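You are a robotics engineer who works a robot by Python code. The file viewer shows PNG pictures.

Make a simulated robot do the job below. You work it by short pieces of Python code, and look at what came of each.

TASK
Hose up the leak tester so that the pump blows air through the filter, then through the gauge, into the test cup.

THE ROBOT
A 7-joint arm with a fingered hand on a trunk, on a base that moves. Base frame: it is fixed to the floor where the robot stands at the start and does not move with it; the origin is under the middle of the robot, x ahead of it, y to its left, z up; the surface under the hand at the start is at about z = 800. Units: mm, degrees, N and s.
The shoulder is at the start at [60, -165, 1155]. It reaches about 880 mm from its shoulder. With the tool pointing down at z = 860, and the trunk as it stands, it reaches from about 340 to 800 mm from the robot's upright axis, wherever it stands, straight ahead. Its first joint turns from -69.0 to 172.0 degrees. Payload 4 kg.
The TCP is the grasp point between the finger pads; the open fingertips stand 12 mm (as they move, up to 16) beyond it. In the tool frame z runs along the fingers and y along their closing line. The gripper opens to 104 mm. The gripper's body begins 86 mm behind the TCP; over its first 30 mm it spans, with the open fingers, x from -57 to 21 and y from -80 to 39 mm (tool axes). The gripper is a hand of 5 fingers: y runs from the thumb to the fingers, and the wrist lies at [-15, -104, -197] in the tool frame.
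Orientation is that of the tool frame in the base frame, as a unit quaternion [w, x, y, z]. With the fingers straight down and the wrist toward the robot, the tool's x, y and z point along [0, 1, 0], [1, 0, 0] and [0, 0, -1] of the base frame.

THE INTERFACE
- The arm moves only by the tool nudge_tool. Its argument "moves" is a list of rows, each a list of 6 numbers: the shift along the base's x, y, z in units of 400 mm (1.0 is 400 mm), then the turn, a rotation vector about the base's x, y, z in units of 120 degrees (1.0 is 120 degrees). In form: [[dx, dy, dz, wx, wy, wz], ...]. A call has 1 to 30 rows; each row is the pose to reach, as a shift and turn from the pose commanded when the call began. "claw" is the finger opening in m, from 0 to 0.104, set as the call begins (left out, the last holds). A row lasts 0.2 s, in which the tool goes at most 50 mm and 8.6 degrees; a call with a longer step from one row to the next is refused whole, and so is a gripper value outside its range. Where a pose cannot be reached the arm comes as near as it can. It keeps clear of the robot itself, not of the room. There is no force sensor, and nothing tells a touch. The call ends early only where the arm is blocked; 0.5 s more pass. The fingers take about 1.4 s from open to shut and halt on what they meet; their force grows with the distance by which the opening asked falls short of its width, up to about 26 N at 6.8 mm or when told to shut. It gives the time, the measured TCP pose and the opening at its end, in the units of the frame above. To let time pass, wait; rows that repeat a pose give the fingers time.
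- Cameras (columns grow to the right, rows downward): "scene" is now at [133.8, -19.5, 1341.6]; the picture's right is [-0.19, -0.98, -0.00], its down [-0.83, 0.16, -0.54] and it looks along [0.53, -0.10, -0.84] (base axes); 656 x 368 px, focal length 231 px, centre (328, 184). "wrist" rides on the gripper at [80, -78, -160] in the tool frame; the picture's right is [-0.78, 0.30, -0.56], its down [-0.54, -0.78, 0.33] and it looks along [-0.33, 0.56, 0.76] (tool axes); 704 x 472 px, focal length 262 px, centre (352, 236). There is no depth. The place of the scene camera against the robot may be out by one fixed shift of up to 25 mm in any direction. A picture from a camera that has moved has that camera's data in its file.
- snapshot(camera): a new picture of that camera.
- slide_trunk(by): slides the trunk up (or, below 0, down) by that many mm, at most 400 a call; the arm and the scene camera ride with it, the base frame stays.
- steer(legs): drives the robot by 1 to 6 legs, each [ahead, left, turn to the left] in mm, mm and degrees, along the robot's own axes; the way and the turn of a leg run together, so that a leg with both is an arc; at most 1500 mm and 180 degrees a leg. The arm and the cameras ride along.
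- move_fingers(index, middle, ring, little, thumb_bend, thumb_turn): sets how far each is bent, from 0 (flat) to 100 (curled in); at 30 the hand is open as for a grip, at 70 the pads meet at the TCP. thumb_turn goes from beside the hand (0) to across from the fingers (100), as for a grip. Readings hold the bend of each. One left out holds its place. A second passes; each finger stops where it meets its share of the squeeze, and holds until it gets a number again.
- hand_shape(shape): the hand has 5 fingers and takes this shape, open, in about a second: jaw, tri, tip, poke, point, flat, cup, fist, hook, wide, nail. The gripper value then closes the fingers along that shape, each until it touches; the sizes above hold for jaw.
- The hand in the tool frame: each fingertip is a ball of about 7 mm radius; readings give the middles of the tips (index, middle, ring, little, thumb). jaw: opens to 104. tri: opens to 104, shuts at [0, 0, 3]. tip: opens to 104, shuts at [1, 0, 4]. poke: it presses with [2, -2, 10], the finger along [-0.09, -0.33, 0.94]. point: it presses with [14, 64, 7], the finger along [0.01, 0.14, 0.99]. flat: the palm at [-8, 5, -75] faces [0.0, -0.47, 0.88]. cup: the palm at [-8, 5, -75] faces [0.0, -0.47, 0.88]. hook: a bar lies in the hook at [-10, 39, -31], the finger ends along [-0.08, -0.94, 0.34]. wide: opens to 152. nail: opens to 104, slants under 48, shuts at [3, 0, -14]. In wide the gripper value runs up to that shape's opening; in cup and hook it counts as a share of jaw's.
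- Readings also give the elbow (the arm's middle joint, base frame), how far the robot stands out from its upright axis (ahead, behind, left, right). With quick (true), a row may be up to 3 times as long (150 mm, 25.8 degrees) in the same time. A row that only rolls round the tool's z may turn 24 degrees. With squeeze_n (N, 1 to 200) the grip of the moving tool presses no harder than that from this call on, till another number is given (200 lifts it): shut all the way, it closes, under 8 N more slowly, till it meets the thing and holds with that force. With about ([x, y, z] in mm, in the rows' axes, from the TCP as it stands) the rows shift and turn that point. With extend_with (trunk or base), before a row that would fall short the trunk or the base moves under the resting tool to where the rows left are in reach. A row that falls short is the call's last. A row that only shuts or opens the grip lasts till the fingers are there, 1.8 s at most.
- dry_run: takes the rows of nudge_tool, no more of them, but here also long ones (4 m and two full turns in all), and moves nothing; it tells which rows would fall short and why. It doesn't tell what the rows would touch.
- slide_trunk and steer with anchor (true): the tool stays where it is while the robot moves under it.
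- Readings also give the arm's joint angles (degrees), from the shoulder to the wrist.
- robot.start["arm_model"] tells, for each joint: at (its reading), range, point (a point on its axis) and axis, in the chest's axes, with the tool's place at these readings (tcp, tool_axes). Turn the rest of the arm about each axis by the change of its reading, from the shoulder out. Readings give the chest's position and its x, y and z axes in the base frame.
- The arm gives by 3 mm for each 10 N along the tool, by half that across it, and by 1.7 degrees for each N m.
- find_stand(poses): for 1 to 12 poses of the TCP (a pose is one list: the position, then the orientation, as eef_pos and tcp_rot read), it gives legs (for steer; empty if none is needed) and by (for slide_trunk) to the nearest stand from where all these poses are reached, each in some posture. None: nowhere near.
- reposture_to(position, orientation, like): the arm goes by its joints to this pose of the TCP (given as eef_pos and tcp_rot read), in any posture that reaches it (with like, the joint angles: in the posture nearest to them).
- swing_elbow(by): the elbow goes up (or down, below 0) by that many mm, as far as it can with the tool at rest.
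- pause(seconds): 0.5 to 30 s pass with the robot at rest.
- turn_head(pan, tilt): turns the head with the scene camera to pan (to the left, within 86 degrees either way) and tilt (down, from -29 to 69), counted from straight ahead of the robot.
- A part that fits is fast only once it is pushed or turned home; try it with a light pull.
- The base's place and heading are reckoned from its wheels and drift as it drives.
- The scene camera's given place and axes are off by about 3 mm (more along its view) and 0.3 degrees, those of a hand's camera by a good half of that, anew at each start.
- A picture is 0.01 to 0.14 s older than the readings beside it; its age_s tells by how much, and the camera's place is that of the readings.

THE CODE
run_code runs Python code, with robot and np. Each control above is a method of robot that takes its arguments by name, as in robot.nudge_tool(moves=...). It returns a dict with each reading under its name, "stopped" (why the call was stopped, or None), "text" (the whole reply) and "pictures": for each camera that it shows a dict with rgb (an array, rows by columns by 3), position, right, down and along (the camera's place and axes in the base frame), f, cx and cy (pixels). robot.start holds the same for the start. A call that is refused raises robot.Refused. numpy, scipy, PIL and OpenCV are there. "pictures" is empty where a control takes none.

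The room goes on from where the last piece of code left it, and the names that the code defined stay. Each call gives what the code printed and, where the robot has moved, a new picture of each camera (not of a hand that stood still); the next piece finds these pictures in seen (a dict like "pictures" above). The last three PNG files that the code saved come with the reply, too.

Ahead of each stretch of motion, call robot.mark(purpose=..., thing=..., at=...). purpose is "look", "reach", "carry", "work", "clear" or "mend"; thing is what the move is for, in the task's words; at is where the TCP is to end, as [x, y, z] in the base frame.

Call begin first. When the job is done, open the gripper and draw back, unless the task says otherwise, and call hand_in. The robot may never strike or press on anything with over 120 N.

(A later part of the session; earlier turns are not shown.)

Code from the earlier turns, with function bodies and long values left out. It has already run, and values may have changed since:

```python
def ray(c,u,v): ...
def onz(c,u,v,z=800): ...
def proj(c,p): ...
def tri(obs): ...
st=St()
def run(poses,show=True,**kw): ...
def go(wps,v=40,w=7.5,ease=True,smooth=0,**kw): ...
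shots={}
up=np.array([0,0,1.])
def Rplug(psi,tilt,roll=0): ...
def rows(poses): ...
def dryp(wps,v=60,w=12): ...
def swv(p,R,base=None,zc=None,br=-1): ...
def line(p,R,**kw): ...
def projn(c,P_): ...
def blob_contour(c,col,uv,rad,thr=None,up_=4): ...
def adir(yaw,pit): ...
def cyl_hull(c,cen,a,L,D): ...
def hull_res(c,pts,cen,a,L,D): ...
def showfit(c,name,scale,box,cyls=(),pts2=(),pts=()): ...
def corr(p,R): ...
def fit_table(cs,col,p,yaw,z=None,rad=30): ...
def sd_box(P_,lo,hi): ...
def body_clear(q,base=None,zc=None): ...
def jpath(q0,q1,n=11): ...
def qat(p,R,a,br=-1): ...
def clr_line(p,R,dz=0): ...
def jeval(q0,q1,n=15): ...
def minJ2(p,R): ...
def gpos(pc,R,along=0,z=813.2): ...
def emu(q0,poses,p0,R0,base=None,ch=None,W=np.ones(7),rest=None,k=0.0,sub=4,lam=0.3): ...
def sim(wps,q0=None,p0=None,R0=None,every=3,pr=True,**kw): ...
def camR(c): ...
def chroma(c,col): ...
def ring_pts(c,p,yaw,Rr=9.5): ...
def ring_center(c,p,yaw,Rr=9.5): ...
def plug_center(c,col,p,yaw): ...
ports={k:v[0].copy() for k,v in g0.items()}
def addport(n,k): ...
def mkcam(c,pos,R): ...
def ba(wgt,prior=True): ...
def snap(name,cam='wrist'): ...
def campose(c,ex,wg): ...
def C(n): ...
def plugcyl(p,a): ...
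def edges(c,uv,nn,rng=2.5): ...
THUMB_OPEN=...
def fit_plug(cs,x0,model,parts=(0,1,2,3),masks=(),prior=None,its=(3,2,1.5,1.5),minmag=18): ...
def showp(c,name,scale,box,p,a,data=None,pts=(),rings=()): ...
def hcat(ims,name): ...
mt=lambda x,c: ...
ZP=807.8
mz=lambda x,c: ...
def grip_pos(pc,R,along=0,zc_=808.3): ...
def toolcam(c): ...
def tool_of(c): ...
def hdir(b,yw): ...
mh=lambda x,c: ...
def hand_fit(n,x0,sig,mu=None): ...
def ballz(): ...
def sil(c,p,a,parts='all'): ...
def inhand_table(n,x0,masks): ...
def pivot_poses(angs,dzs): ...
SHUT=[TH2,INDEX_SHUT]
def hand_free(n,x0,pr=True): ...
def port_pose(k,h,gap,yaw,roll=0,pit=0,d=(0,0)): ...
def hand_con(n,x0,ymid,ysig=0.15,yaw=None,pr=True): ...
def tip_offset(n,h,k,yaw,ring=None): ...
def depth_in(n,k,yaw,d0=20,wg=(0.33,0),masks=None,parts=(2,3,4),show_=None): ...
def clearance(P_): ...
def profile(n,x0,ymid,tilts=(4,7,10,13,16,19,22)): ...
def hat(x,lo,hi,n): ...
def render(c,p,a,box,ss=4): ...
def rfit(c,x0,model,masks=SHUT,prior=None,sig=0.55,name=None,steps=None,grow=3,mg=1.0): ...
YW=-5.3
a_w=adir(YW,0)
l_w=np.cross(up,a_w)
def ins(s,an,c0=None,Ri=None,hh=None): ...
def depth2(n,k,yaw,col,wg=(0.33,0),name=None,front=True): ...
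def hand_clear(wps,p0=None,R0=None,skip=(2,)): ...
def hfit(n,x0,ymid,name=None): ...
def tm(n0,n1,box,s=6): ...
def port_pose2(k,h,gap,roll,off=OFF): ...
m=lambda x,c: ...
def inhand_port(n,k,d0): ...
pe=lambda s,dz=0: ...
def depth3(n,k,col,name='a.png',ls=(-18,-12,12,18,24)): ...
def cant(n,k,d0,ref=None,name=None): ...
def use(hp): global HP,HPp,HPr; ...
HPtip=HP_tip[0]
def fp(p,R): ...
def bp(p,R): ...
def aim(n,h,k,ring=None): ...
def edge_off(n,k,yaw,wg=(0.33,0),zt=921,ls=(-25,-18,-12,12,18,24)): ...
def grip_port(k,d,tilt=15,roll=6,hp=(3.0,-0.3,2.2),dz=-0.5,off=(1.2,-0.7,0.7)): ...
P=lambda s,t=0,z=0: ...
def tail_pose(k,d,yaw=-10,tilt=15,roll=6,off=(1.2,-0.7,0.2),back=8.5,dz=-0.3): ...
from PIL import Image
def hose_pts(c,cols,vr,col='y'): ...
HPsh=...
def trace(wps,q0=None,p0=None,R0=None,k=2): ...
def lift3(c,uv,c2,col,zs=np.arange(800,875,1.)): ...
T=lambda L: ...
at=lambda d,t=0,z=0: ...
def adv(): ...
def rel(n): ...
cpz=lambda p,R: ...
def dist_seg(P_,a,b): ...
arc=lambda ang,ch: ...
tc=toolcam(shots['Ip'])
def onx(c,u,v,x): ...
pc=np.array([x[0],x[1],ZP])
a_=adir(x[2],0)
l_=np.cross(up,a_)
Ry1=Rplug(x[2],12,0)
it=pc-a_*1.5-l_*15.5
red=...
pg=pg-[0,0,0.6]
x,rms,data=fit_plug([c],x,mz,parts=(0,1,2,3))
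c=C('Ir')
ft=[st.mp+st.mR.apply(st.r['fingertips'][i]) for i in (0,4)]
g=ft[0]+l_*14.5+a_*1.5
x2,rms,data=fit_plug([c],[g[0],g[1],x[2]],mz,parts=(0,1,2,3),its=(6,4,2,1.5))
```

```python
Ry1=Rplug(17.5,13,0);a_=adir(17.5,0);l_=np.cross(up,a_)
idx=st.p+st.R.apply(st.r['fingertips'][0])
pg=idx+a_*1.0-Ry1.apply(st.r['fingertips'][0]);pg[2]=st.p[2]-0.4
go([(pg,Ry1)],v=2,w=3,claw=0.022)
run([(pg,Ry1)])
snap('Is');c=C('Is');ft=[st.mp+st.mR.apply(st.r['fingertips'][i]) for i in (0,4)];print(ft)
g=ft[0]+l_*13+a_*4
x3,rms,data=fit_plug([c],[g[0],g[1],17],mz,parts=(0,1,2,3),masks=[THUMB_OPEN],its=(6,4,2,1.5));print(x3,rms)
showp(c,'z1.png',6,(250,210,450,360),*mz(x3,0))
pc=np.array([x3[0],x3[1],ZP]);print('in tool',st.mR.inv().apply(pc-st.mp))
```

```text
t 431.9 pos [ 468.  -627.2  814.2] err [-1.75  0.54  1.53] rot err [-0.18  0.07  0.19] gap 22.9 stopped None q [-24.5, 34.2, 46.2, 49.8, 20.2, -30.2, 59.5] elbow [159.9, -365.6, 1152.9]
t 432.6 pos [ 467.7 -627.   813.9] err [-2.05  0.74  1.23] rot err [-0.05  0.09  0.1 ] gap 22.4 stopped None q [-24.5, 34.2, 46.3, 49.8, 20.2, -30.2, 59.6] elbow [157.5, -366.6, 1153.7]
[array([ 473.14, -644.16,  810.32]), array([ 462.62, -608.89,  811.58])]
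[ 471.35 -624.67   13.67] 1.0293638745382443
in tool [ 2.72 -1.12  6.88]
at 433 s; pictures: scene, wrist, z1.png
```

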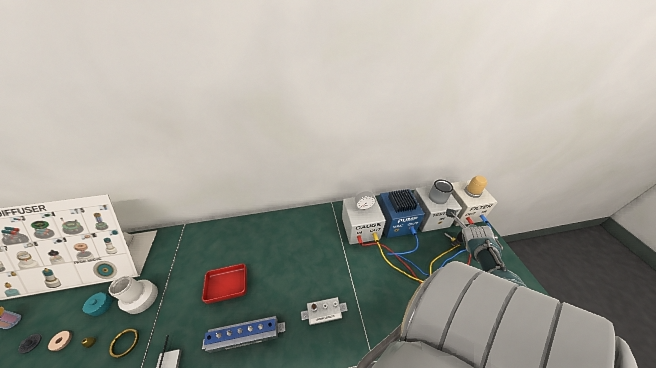

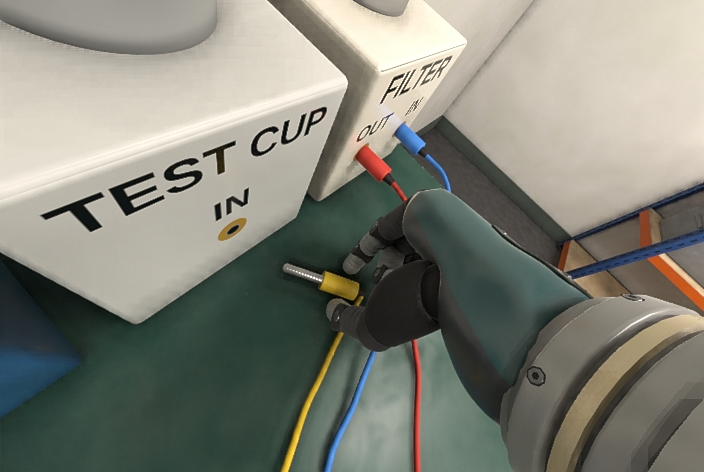

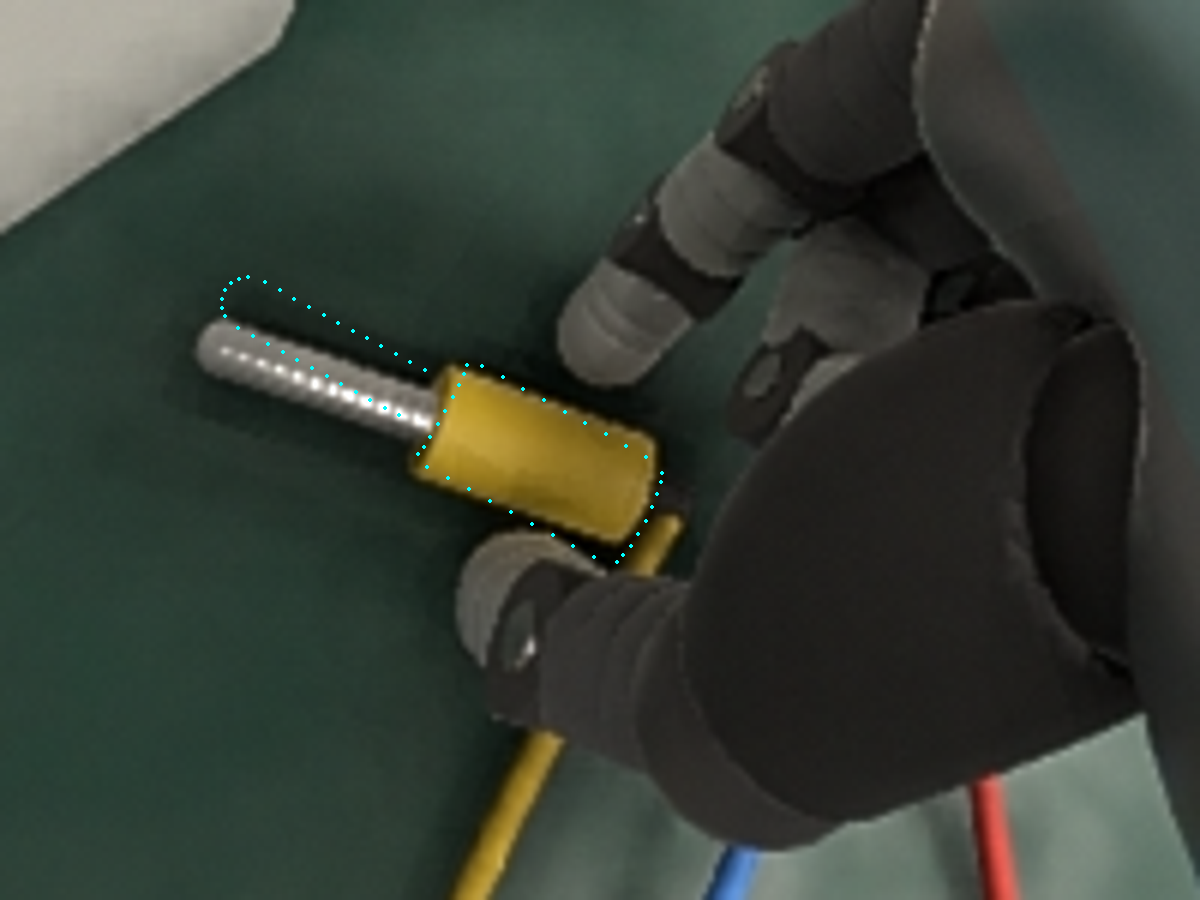

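```python
p0=onz(c,250+535/6,210+455/6,ZP);p1=onz(c,250+205/6,210+343/6,ZP)
x3,rms,data=fit_plug([c],[p0[0],p0[1],np.degrees(np.arctan2(*(p1-p0)[[1,0]]))],mz,parts=(0,1,2,3,4),masks=[THUMB_OPEN]);print(x3,rms)
pc=np.array([x3[0],x3[1],ZP]);assert rms<0.6
Ry1=Rplug(x3[2],14,0);a_=adir(x3[2],0)
e=tool_of(c)[0]-st.p;print(e)
pg=pc-a_*1.0+[0,0,1.3]-Ry1.apply([0.3,-1.0,3.5])-e;print(pg,st.p)
go([(pg,Ry1)],v=2.5,w=3)
run([(pg,Ry1)]*2,claw=0,squeeze_n=9)
snap('It');print(st.r['fingertips'],[st.mp+st.mR.apply(st.r['fingertips'][i]) for i in (0,4)])
xx,h,hf=inhand_table('It',x3,SHUT)
showp(C('It'),'z1.png',6,(250,220,450,350),*mz(xx,0))
```

```text
[ 472.21 -625.07   23.6 ] 0.5833553538696706
[-1.69  0.45  0.54]
[ 472.34 -627.29  811.88] [ 469.75 -627.74  812.67]
t 434.6 pos [ 472.2 -624.9  814.3] err [-0.14  2.39  2.42] rot err [-0.01  0.15 -0.12] gap 21.2 stopped None q [-26.7, 36.3, 42.7, 47.7, 31.5, -25.1, 50.6] elbow [154.2, -374.2, 1164.0]
t 436.1 pos [ 472.2 -625.3  814.1] err [-0.14  1.99  2.22] rot err [-0.01  0.15 -0.12] gap 9.6 stopped None q [-26.6, 36.3, 42.7, 47.6, 31.7, -25.0, 50.5] elbow [154.2, -374.2, 1164.0]
[[0.8, 10.3, 4.2], [-8.9, -2.7, -53.0], [-25.4, -8.4, -61.4], [-35.7, -9.0, -67.2], [-0.1, -12.6, 3.8]] [array([ 477.94, -634.03,  810.2 ]), array([ 467.92, -613.42,  810.4 ])]
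It bench [ 472.42 -625.58   26.1 ] 0.65 | in hand [-0.87 -0.38  5.38 13.91 -2.64] | by size [-1.44  0.33  6.95 13.8  -2.71] 0.61
at 436 s; pictures: scene, wrist, z1.png
```

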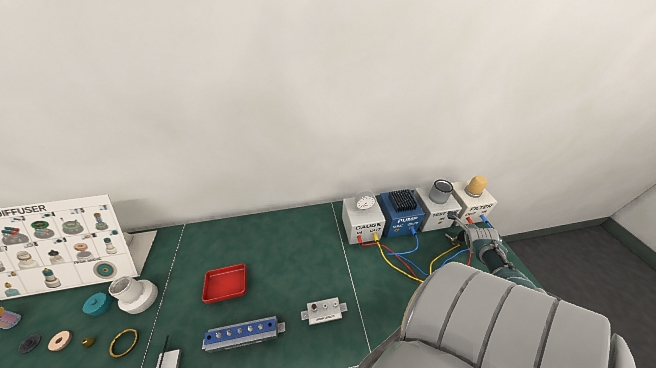

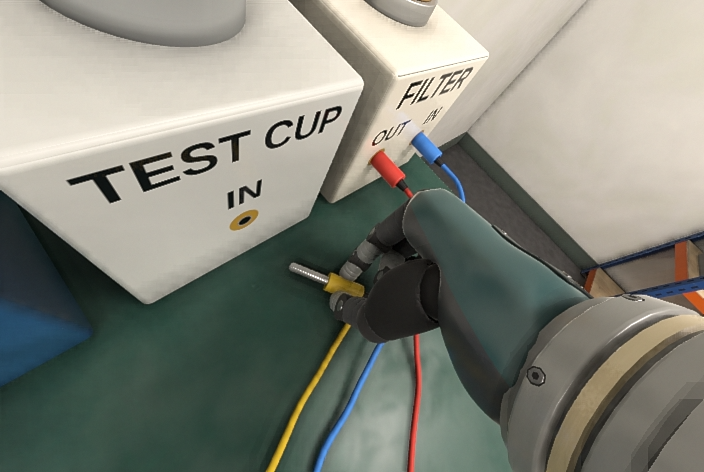

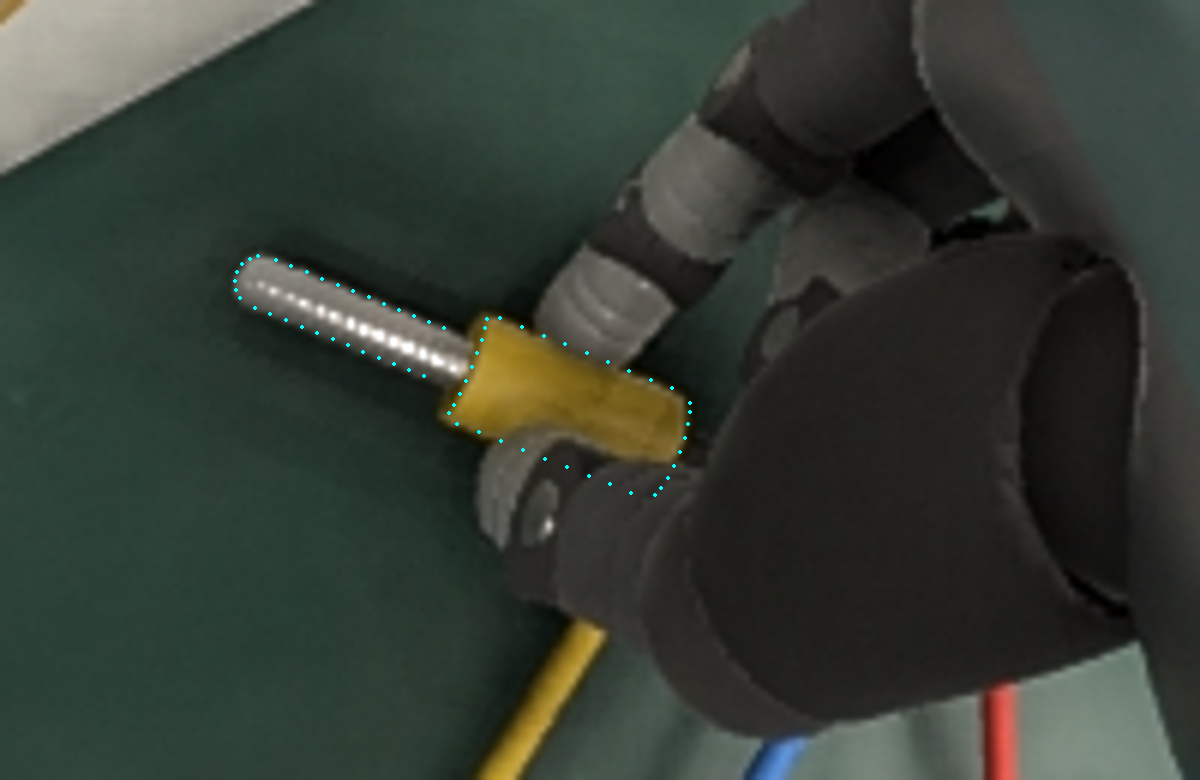

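```python
obs=[]
for n in('Ik','Il','Ip','Iq','Is','It'):
    c=C(n);r_=ring_center(c,ports['cI'],YW);obs.append((c,*r_[0]));print(n,np.round(r_[0]-proj(c,ports['cI']),2),round(r_[2],2))
print(tri(obs),ports['cI'])
h[1]=-0.9
pp,Rp=port_pose2('cI',h,22,8,off=np.array([-0.3,1.0,1.3]))
robot.mark(purpose='carry',thing='yellow hose plug to test cup IN',at=list(np.round(pp)))
w=[(st.p+[-1,2,14],st.R),(pp,Rp)]
sim(w);hand_clear(w)
go(w,v=14,w=6,smooth=0.8)
snap('Iu');c=C('Iu')
h2=hfit('Iu',h,-0.9,name='z2.png');h2[3]+=1
ring=ring_center(c,ports['cI'],YW);print(ring,proj(c,ports['cI']))
mouth,Ri,tl=aim('Iu',h2,'cI',ring[0])
showp(c,'z1.png',8,(235,215,385,315),None,None,rings=[(ports['cI'],YW)])
```

```text
Ik [-0.14 -0.03] 0.18
Il [ 0.11 -0.49] 0.13
Ip [0.87 0.59] 0.23
Iq [0.09 0.09] 0.24
Is [-0.14  1.2 ] 0.18
It [-0.13 -0.76] 0.19
(array([ 539.63, -588.64,  851.61]), [array([0.2, 0. ]), array([-0.3,  0.4]), array([-0.4, -0.3]), array([0.4, 0.3]), array([ 0.4, -1.3]), array([0.2, 0.5])]) [ 540.4 -589.2  849.7]
6 rows; end [-20  29  53  65   7 -60  84] min margin 38 joint 1 row 1 arm clear 109 body 11 [1, 2] min|J6| 27 maxJ2 36
hand clear: boxes 21 (part (10, 55, -45) at [ 472 -626  818]); tops 41 (part (80, -78, -160) at [ 474 -586  854])
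t 438.8 pos [ 474.1 -585.   854.2] err [-0.24  0.68  0.54] rot err [0.24 0.1  0.16] gap 9.5 stopped None q [-20.7, 29.0, 52.7, 67.2, 7.7, -60.3, 84.3] elbow [152.3, -337.6, 1130.9]
Iu [-0.43 -0.9   5.1  12.29 -2.53] 6.9 tip [42.52 -2.84 14.46]
(array([259.28, 253.93]), np.float64(0.3125543736561136), np.float64(0.250432783036073)) [259.78 253.11]
tip offset [22.13 -0.54 -0.  ] angles [-0.11  0.5 ]
at 439 s; pictures: scene, wrist, z2.png, z1.png
```

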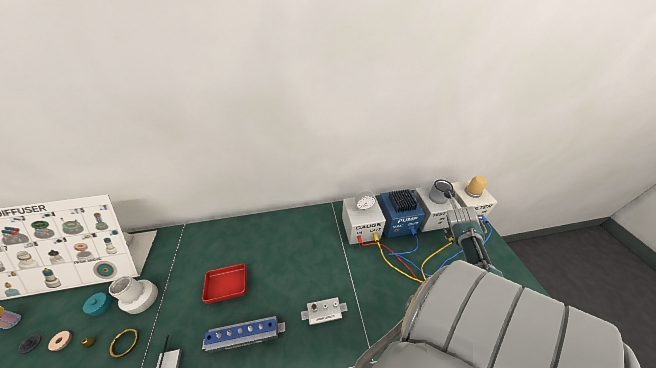

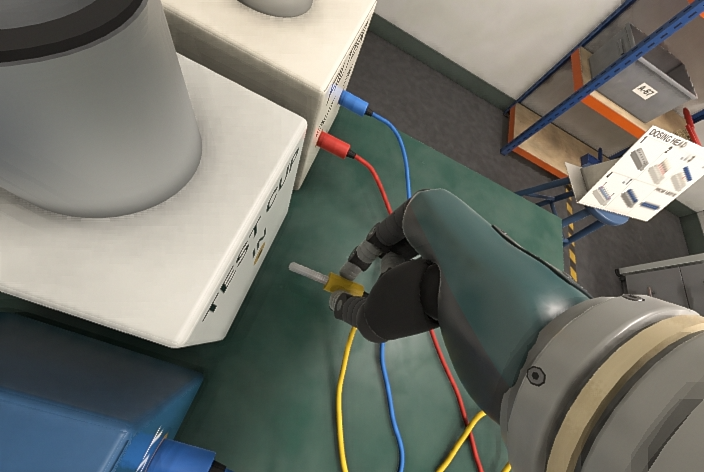

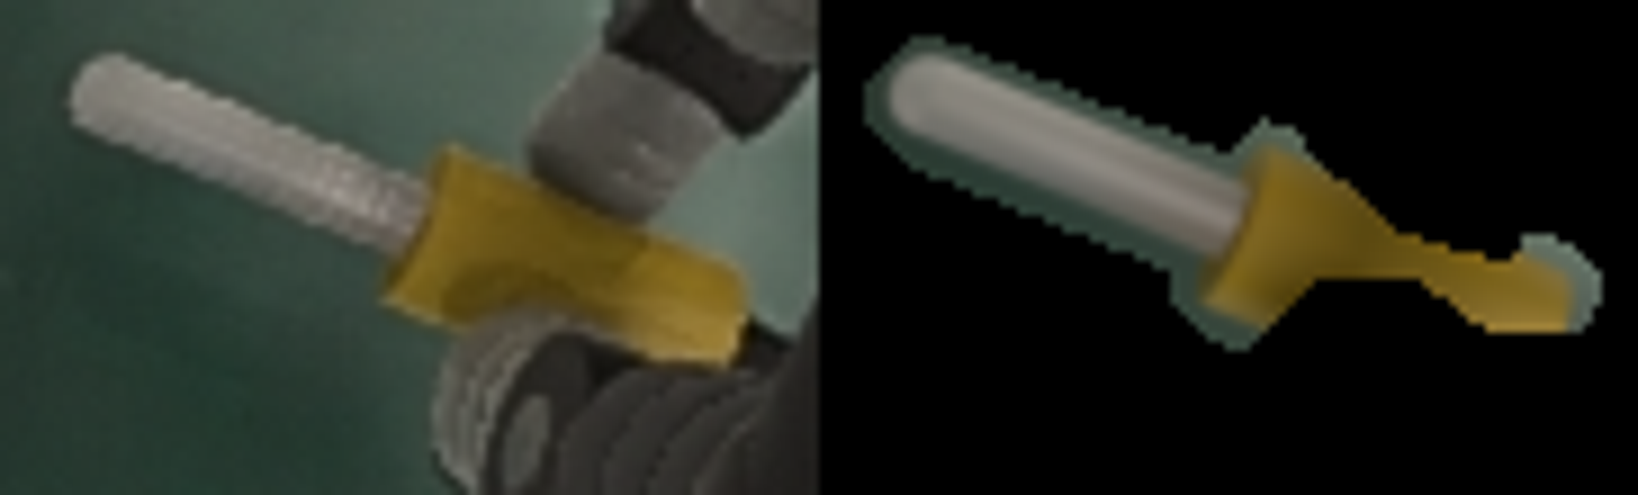

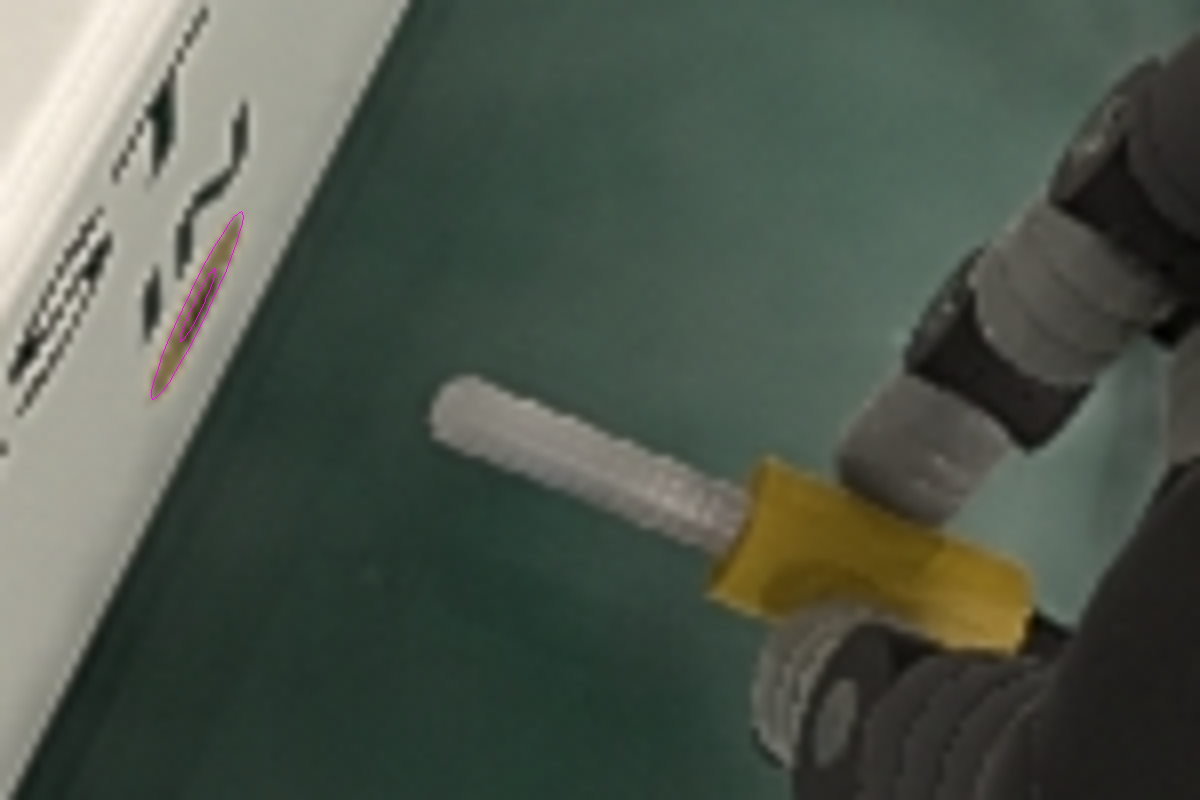

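```python
at=lambda d,t=0,z=0:(mouth+a_w*d+l_w*t+up*z-Ri.apply(tl),Ri)
use(HPsh);hand_clear([at(36)])
robot.mark(purpose='work',thing='yellow hose plug into test cup IN',at=list(np.round(at(30)[0])))
run([at(d,0.2,0.2) for d in (-17,-10,-5,-2,1,4,7,9)])
snap('Iv');rel('Iv');c=C('Iv');print(depth3('Iv','cI','y',name='z1.png'));cant('Iv','cI',8.5)
```

```text
hand clear: boxes -7 (part (10, 43, -45) at [ 532 -591  854]); tops 20 (part (1, 5, 4) at [ 532 -591  854])
t 440.6 pos [ 506.  -586.3  855.4] err [0.56 1.61 1.15] rot err [ 0.36  0.06 -0.14] gap 9.7 stopped None q [-15.7, 32.9, 50.5, 60.9, 6.7, -60.1, 84.0] elbow [188.9, -340.6, 1137.3]
Iv cI tcp [-34.6  -1.2   5.6] err [0.4 0.8 1. ]
Iv cI depth by front (10.7, 30.14) by tail (10.4, 44.71)
  edge (array([0.2, 0.3, 0.4, 0.6, 0.4]), 0.4, np.float64(11.3)) -> depth 10.0
9.950000000000001
Iv cI: side at mouth -0.45 at body 0.27 yaw -1.2 rms 0.24
at 441 s; pictures: scene, wrist, z1.png
```

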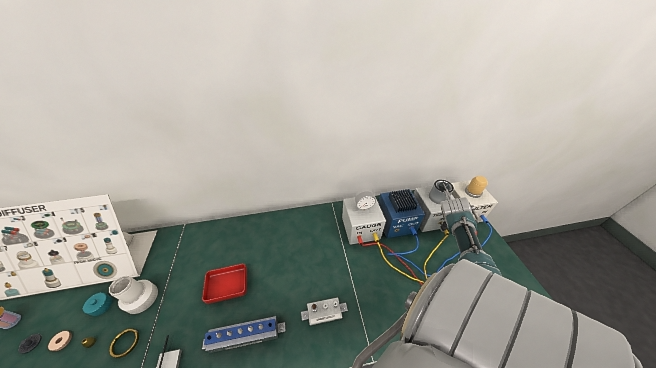

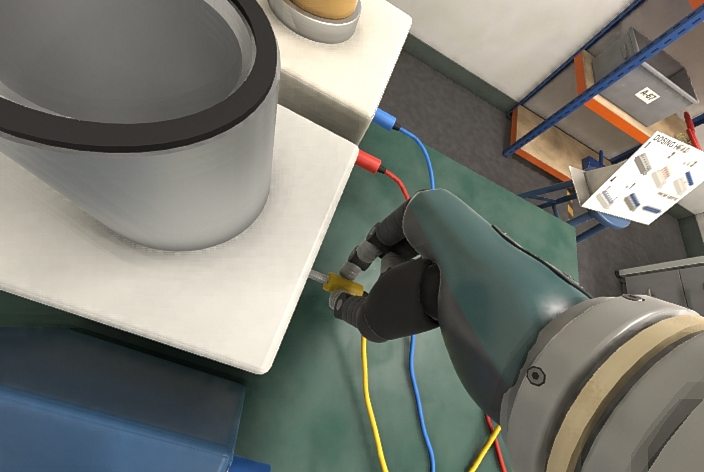

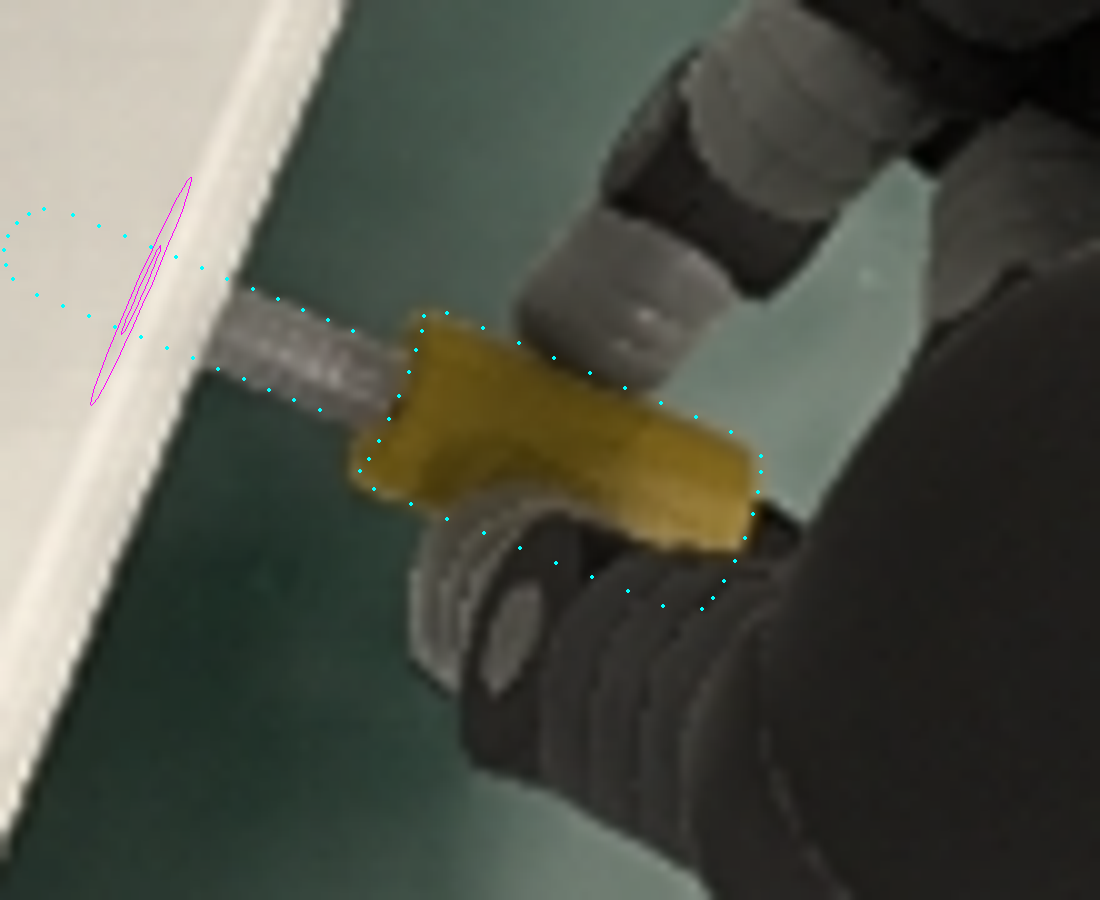

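```python
run([at(d,0.2+0.35*(d-9),0.2) for d in (11,13,15)])
snap('Iw');rel('Iw');print(st.r['fingertips']);dd=depth3('Iw','cI','y',name='z1.png');cant('Iw','cI',dd)
```

```text
t 441.6 pos [ 507.4 -586.1  855. ] err [-4.21  0.27  0.75] rot err [ 0.49  0.17 -0.12] gap 9.7 stopped None q [-14.7, 33.3, 50.0, 60.0, 6.3, -60.2, 84.2] elbow [193.4, -339.4, 1137.4]
Iw cI tcp [-31.8   0.7   5.5] err [-2.8  0.5  1. ]
[[1.4, 10.7, 4.0], [-7.9, -2.5, -59.0], [-25.3, -3.3, -65.6], [-36.5, -5.9, -69.8], [0.1, -11.4, 2.8]]
Iw cI depth by front (11.7, 29.06) by tail (11.6, 32.81)
  edge (array([-0.6, -0.5, -0.4, -0.4, -0.3]), -0.4, np.float64(13.8)) -> depth 11.8
Iw cI: side at mouth 0.45 at body 1.73 yaw -2.3 rms 0.83
at 442 s; pictures: scene, wrist, z1.png
```

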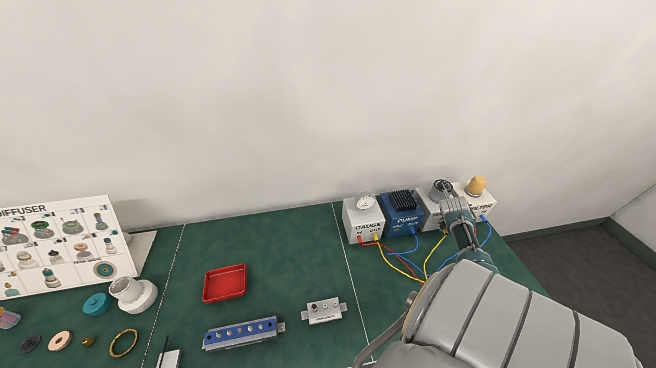

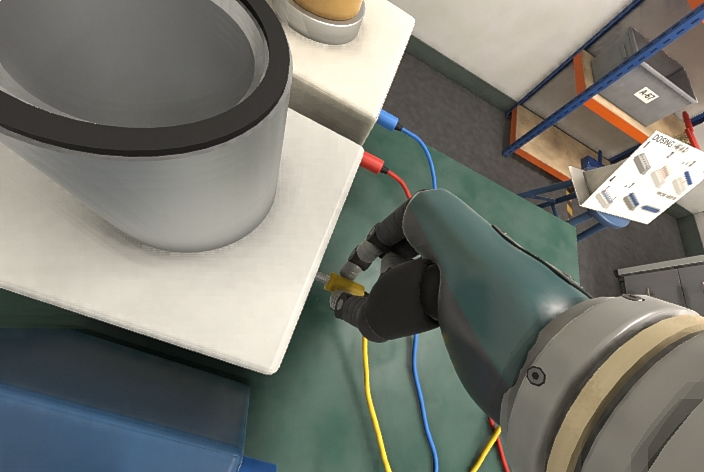

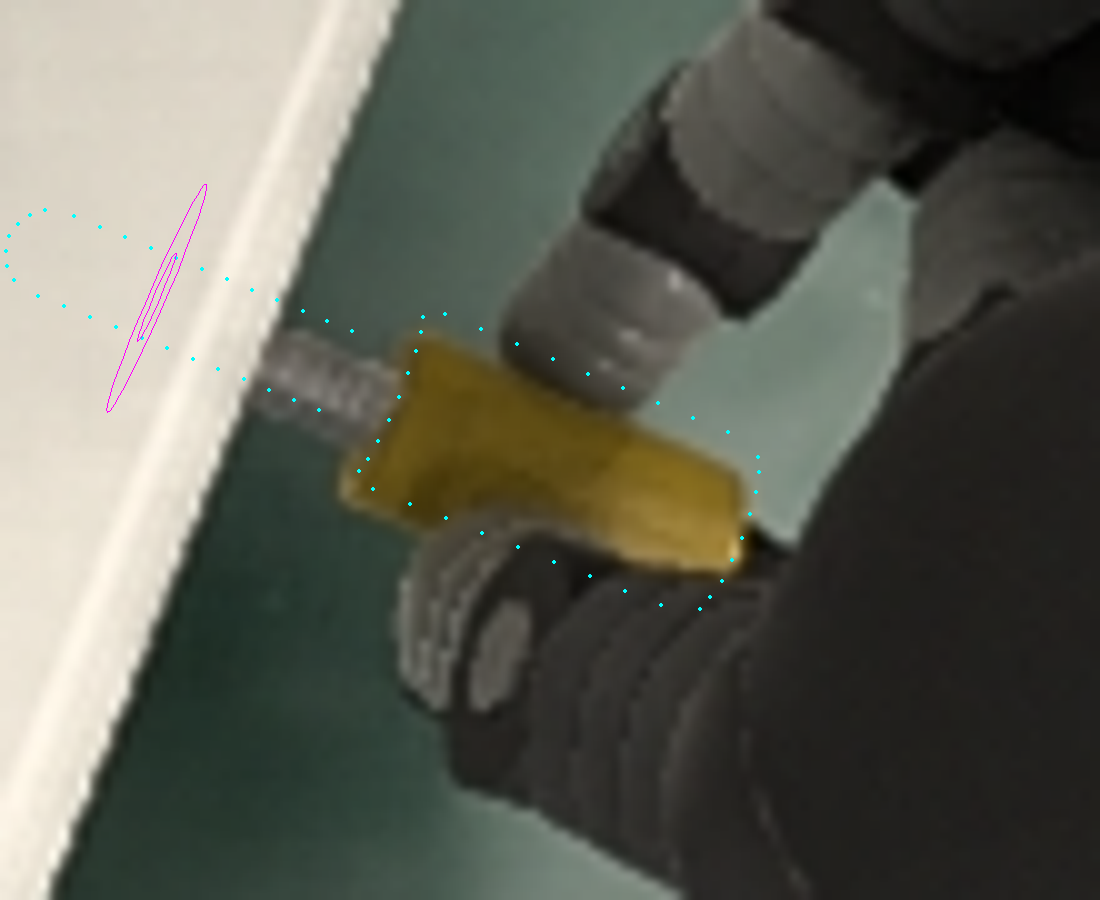

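```python
run([at(12,1.0,0.2)],claw=0.02)
Rg=grip_port('cI',12)[1]
pg=ports['cI']+a_w*(-36.6)+l_w*(-0.2)+up*0.9
run([(st.p,st.R),((st.p+pg)/2,Rg),(pg,Rg)])
snap('Ix');rel('Ix');print(depth3('Ix','cI','y',name='z1.png'))
```

```text
t 442.2 pos [ 507.9 -586.4  855.3] err [-0.6   0.99  1.05] rot err [0.45 0.04 0.1 ] gap 11.4 stopped None q [-15.0, 33.2, 50.2, 60.2, 6.5, -60.0, 84.1] elbow [190.2, -340.1, 1138.8]
t 443.3 pos [ 504.2 -585.1  851.9] err [0.26 0.92 1.3 ] rot err [ 0.29  0.07 -0.23] gap 19.7 stopped None q [-17.0, 31.1, 50.2, 62.7, 5.0, -56.5, 84.5] elbow [175.7, -336.7, 1132.3]
Ix cI tcp [-36.7   0.5   1.9] err [-0.1  0.7  1. ]
Ix cI depth by front (11.4, 43.4) by tail (11.3, 46.72)
  edge (array([-0.8, -0.7, -0.6, -0.5, -0.5]), -0.55, np.float64(0.8)) -> depth 11.7
11.700000000000003
at 443 s; pictures: scene, wrist, z1.png
```

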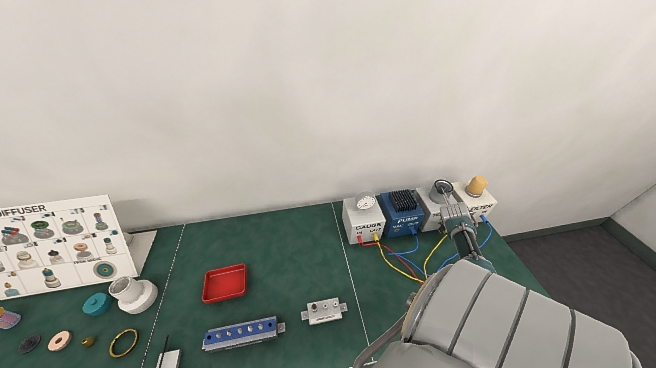

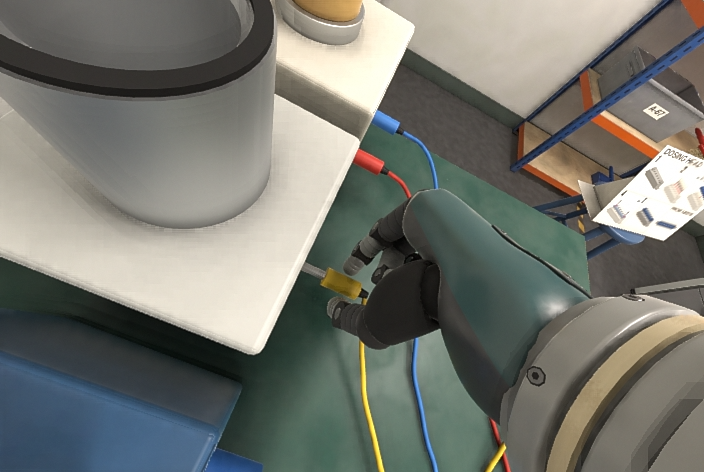

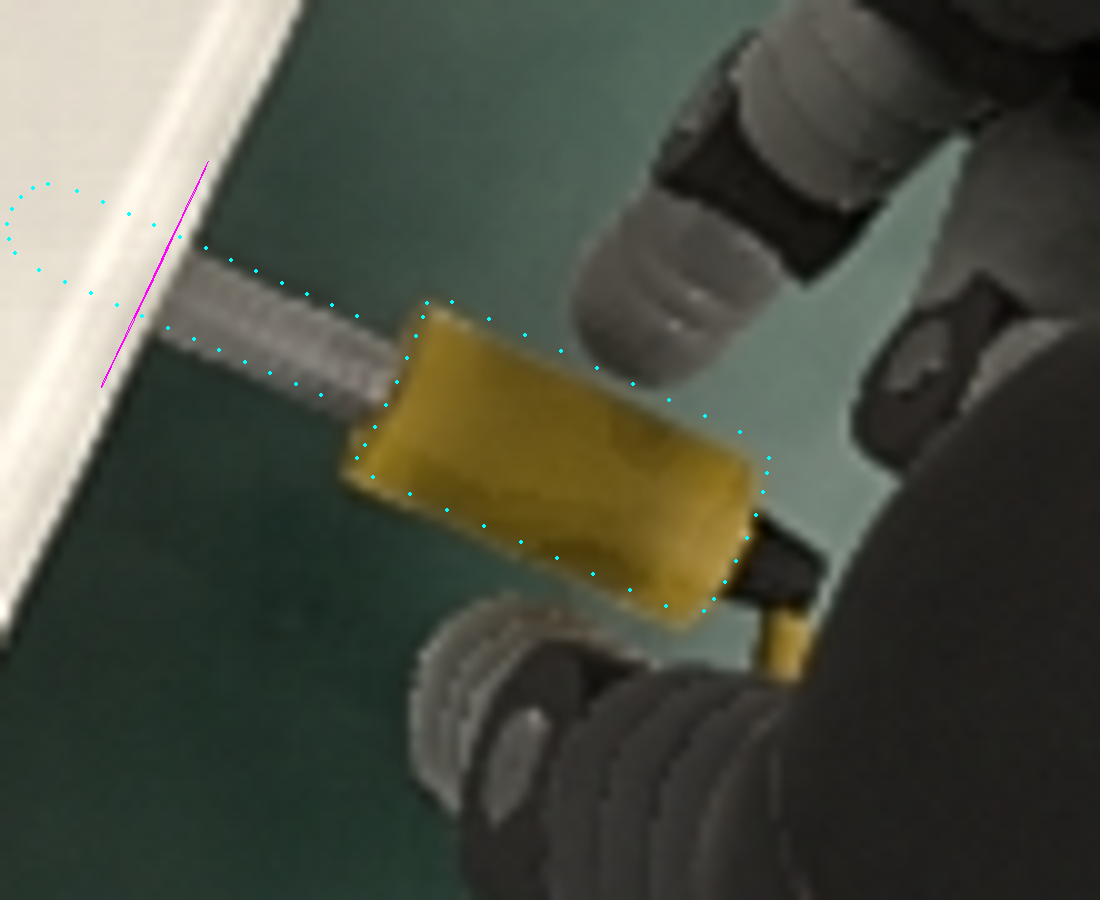

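```python
run([P(0)]*2,claw=0,squeeze_n=26)
run([P(s,min(0.16*s,1.2),0.03*s) for s in (2,4,6,8,10,12,14,16)])
snap('Iy');rel('Iy');print(st.r['fingertips']);print(depth3('Iy','cI','y',name='z1.png'))
```

```text
t 444.8 pos [ 504.  -584.8  850.9] err [0.06 1.22 0.3 ] rot err [ 0.29  0.07 -0.23] gap 7.9 stopped None q [-17.0, 31.0, 50.2, 62.7, 5.0, -56.6, 84.6] elbow [175.7, -336.7, 1132.3]
t 446.7 pos [ 511.9 -585.6  851.1] err [-8.08  0.7   0.02] rot err [ 0.44  0.52 -0.31] gap 7.9 stopped None q [-14.7, 32.5, 49.2, 59.8, 4.4, -56.6, 84.5] elbow [192.0, -337.4, 1135.3]
Iy cI tcp [-26.8   0.8   1.6] err [-6.2 -0.2  0.2]
[[0.7, 10.6, 3.9], [-8.6, -2.4, -59.2], [-24.3, -5.1, -66.0], [-36.8, -5.5, -71.3], [-1.2, -10.4, 2.0]]
Iy cI depth by front (18.7, 35.19) by tail (18.5, 34.82)
  edge (array([-0.6, -0.5, -0.5, -0.3, -0.3]), -0.5, np.float64(10.9)) -> depth 18.9
18.900000000000002
at 447 s; pictures: scene, wrist, z1.png
```

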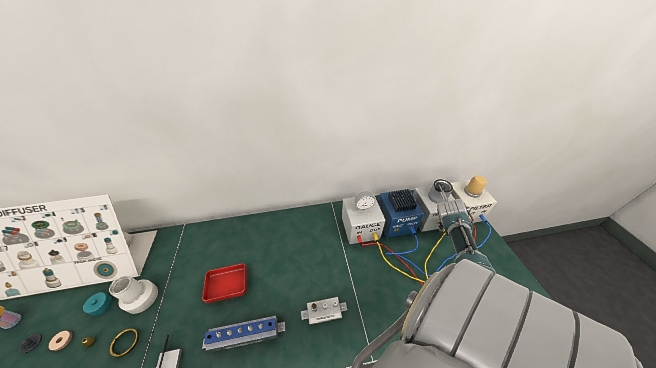

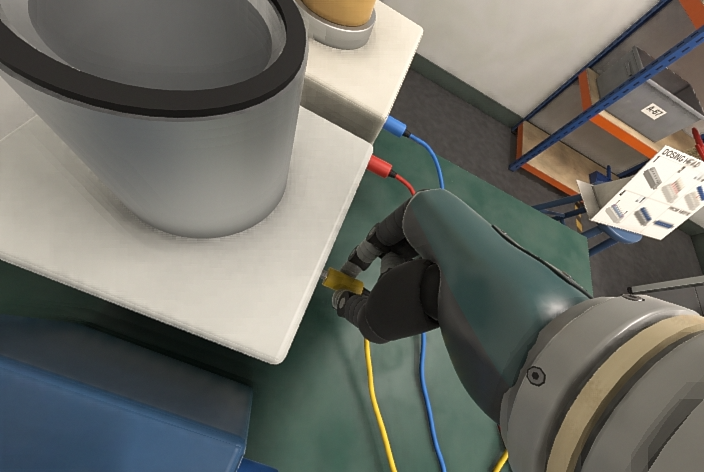

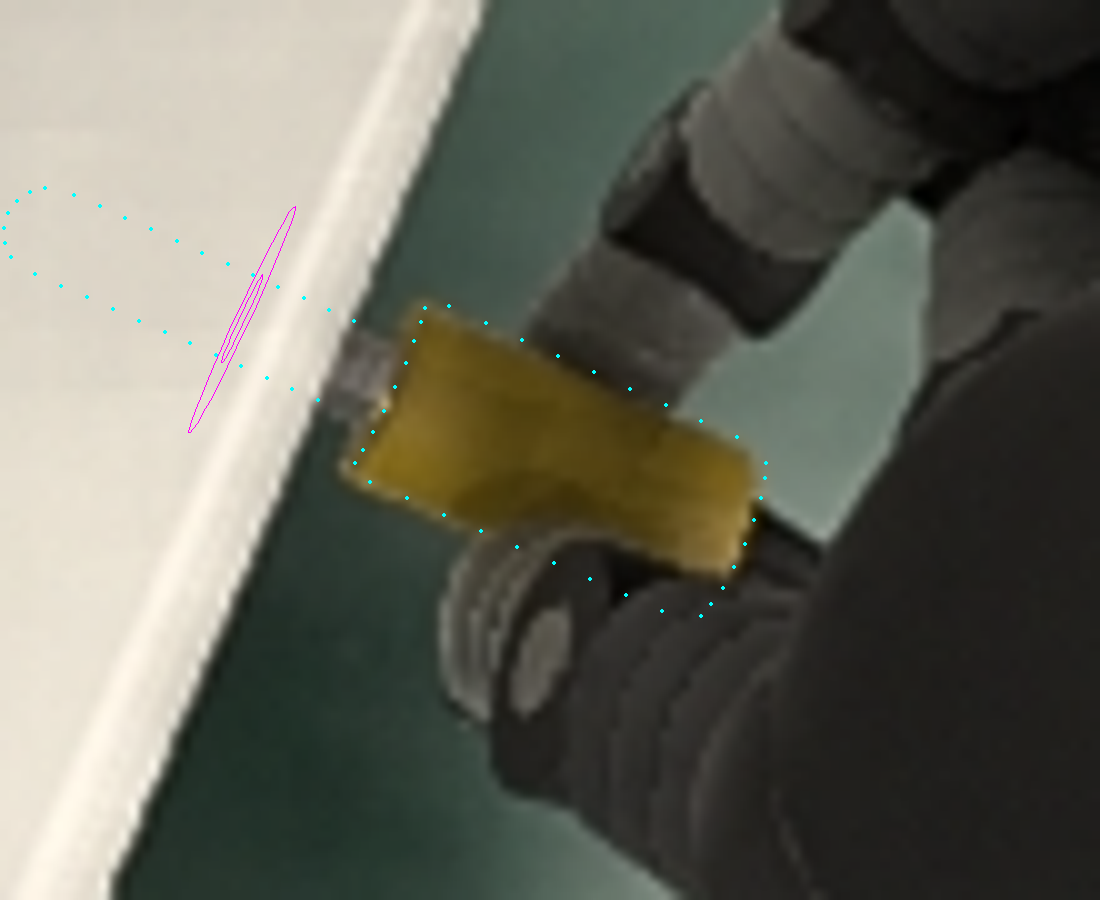

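```python
run([P(17,2.0,0.9),P(19,2.5,1.2),P(21,2.6,1.3),P(23,2.4,1.3)])
snap('Iz');rel('Iz');print(st.r['fingertips'])
d=(tool_of(C('Iz'))[0]-ports['cI'])@a_w
if d>-21.5:
    run([P(25,2.1,1.2),P(27,2.0,1.1),P(29,2.0,1.1),P(31,2.1,1.1),P(32,2.2,1.1)])
    snap('Iz');rel('Iz');print(st.r['fingertips'])
print(depth3('Iz','cI','y',name='z1.png'))
```

```text
t 447.8 pos [ 522.9 -586.5  851.7] err [-4.16 -0.75 -0.2 ] rot err [ 0.35  0.65 -0.43] gap 7.9 stopped None q [-13.4, 33.4, 48.7, 58.4, 4.0, -56.6, 84.5] elbow [198.8, -337.5, 1137.2]
Iz cI tcp [-17.9   2.2   2.5] err [-4.3  0.   0.3]
[[0.7, 10.6, 3.9], [-8.6, -2.4, -59.2], [-25.8, -3.7, -64.8], [-36.8, -5.5, -71.3], [-1.2, -10.4, 2.0]]
t 449.3 pos [ 525.6 -586.5  850.6] err [-10.4    0.28  -1.1 ] rot err [ 0.37  0.77 -0.54] gap 7.9 stopped None q [-11.7, 34.4, 47.9, 55.9, 3.6, -56.2, 84.4] elbow [212.8, -338.1, 1139.2]
Iz cI tcp [-12.8   1.4   1.2] err [-8.2 -0.6 -0.8]
[[0.7, 10.6, 3.9], [-8.6, -2.4, -59.2], [-25.8, -3.7, -64.8], [-36.8, -5.5, -71.3], [-2.6, -9.5, 2.3]]
Iz cI depth by front (15.3, 16.14) by tail (30.6, 33.61)
  edge (array([0.1, 0.1, 0.3, 0.6, 0.5]), 0.35, np.float64(25.7)) -> depth 22.4
22.400000000000002
at 449 s; pictures: scene, wrist, z1.png
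```

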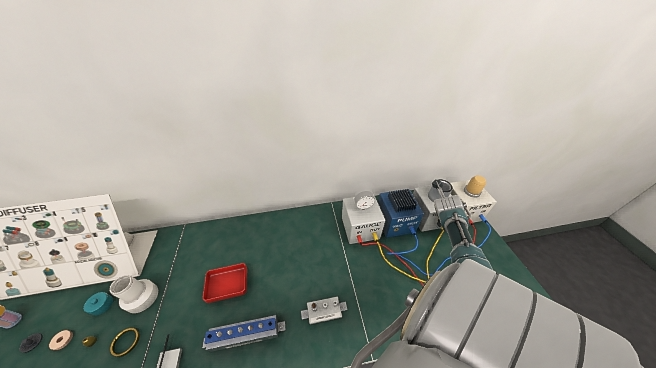

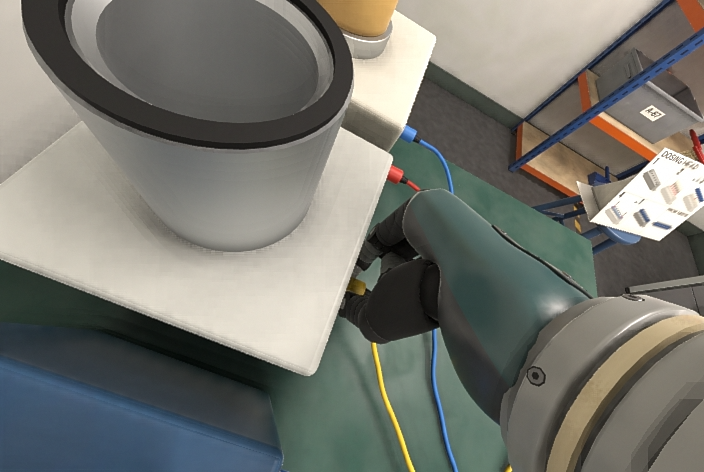

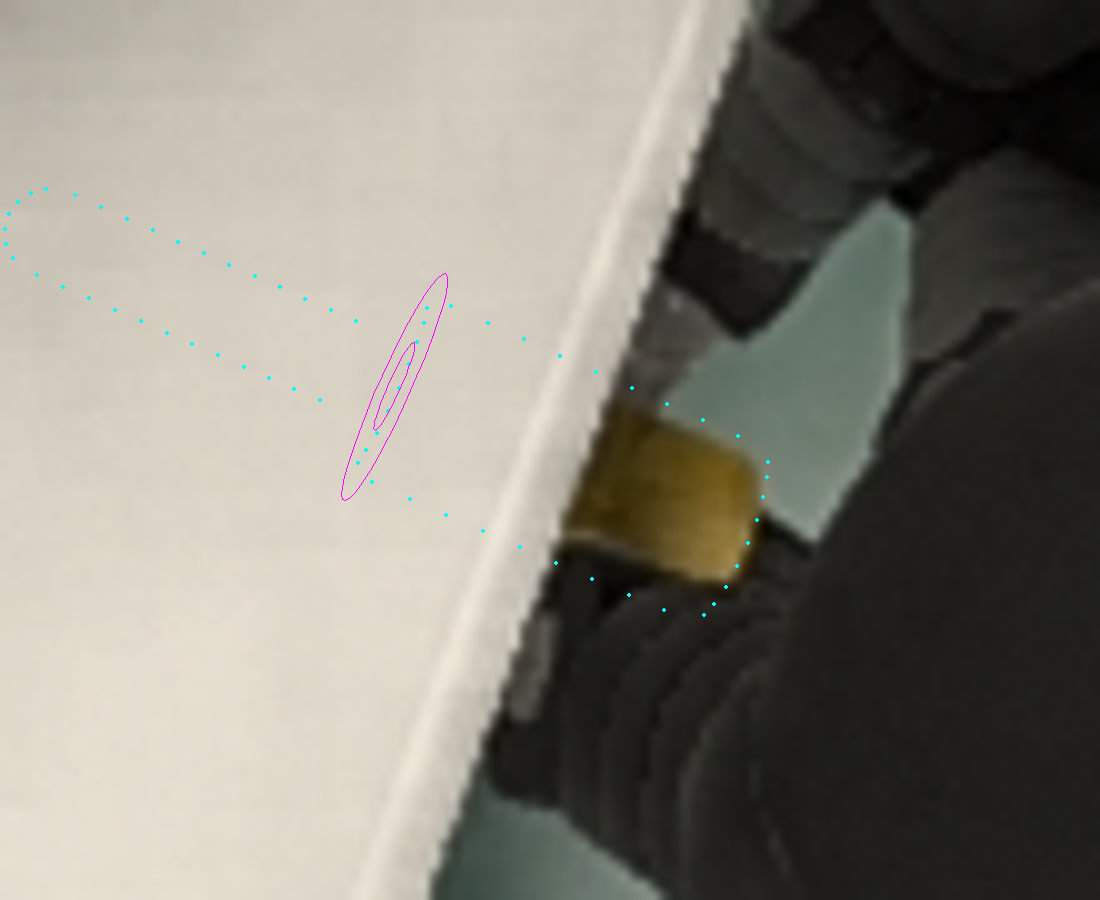

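```python
robot.mark(purpose='clear',thing='yellow hose plug in test cup IN',at=[400,-560,1000])
run([P(28,1.5,1),P(24,0.8,0.9)])
run([(st.p,st.R)]*3,claw=0.024)
use(HPtip)
w=[(P(14,0.6,24)[0],Rg),([470,-585,920],Rplug(5,18,2)),([385,-570,985],Rplug(28,26,0))]
sim(w);hand_clear(w)
go(w,v=32,smooth=1)
snap('Ja');snap('Jas','scene');c=C('Ja')
Image.fromarray(c['rgb']).resize((1408,944),Image.BICUBIC).save('z1.png')
Image.fromarray(shots['Jas']['rgb']).crop((330,170,510,300)).resize((1260,910),Image.BICUBIC).save('z2.png')
```

```text
t 449.9 pos [ 525.6 -586.2  850.3] err [-2.31  1.24 -1.2 ] rot err [ 0.43  0.41 -0.32] gap 7.9 stopped None q [-13.6, 34.3, 47.4, 57.6, 4.9, -56.2, 85.5] elbow [200.0, -342.8, 1137.4]
t 451.9 pos [ 526.3 -587.2  852.9] err [-1.61  0.24  1.4 ] rot err [ 0.26  0.06 -0.01] gap 23.5 stopped None q [-13.7, 34.2, 47.5, 58.0, 4.9, -55.9, 85.4] elbow [197.5, -338.3, 1141.5]
7 rows; end [-60  19  60  96  49 -33  52] min margin 6 joint 1 row 7 arm clear 86 body 8 [1, 0] min|J6| 33 maxJ2 33
hand clear: boxes -0 (part (10, 55, -45) at [ 525 -587  857]); tops 26 (part (4, 35, -15) at [ 525 -587  857])
t 454.6 pos [ 385.6 -569.5  986.2] err [0.6 0.5 1.2] rot err [ 0.26 -0.14 -0.15] gap 23.5 stopped None q [-53.3, 15.2, 65.4, 97.3, 49.3, -39.1, 44.7] elbow [-24.4, -358.3, 1211.8]
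at 455 s; pictures: scene, wrist, z1.png, z2.png
```

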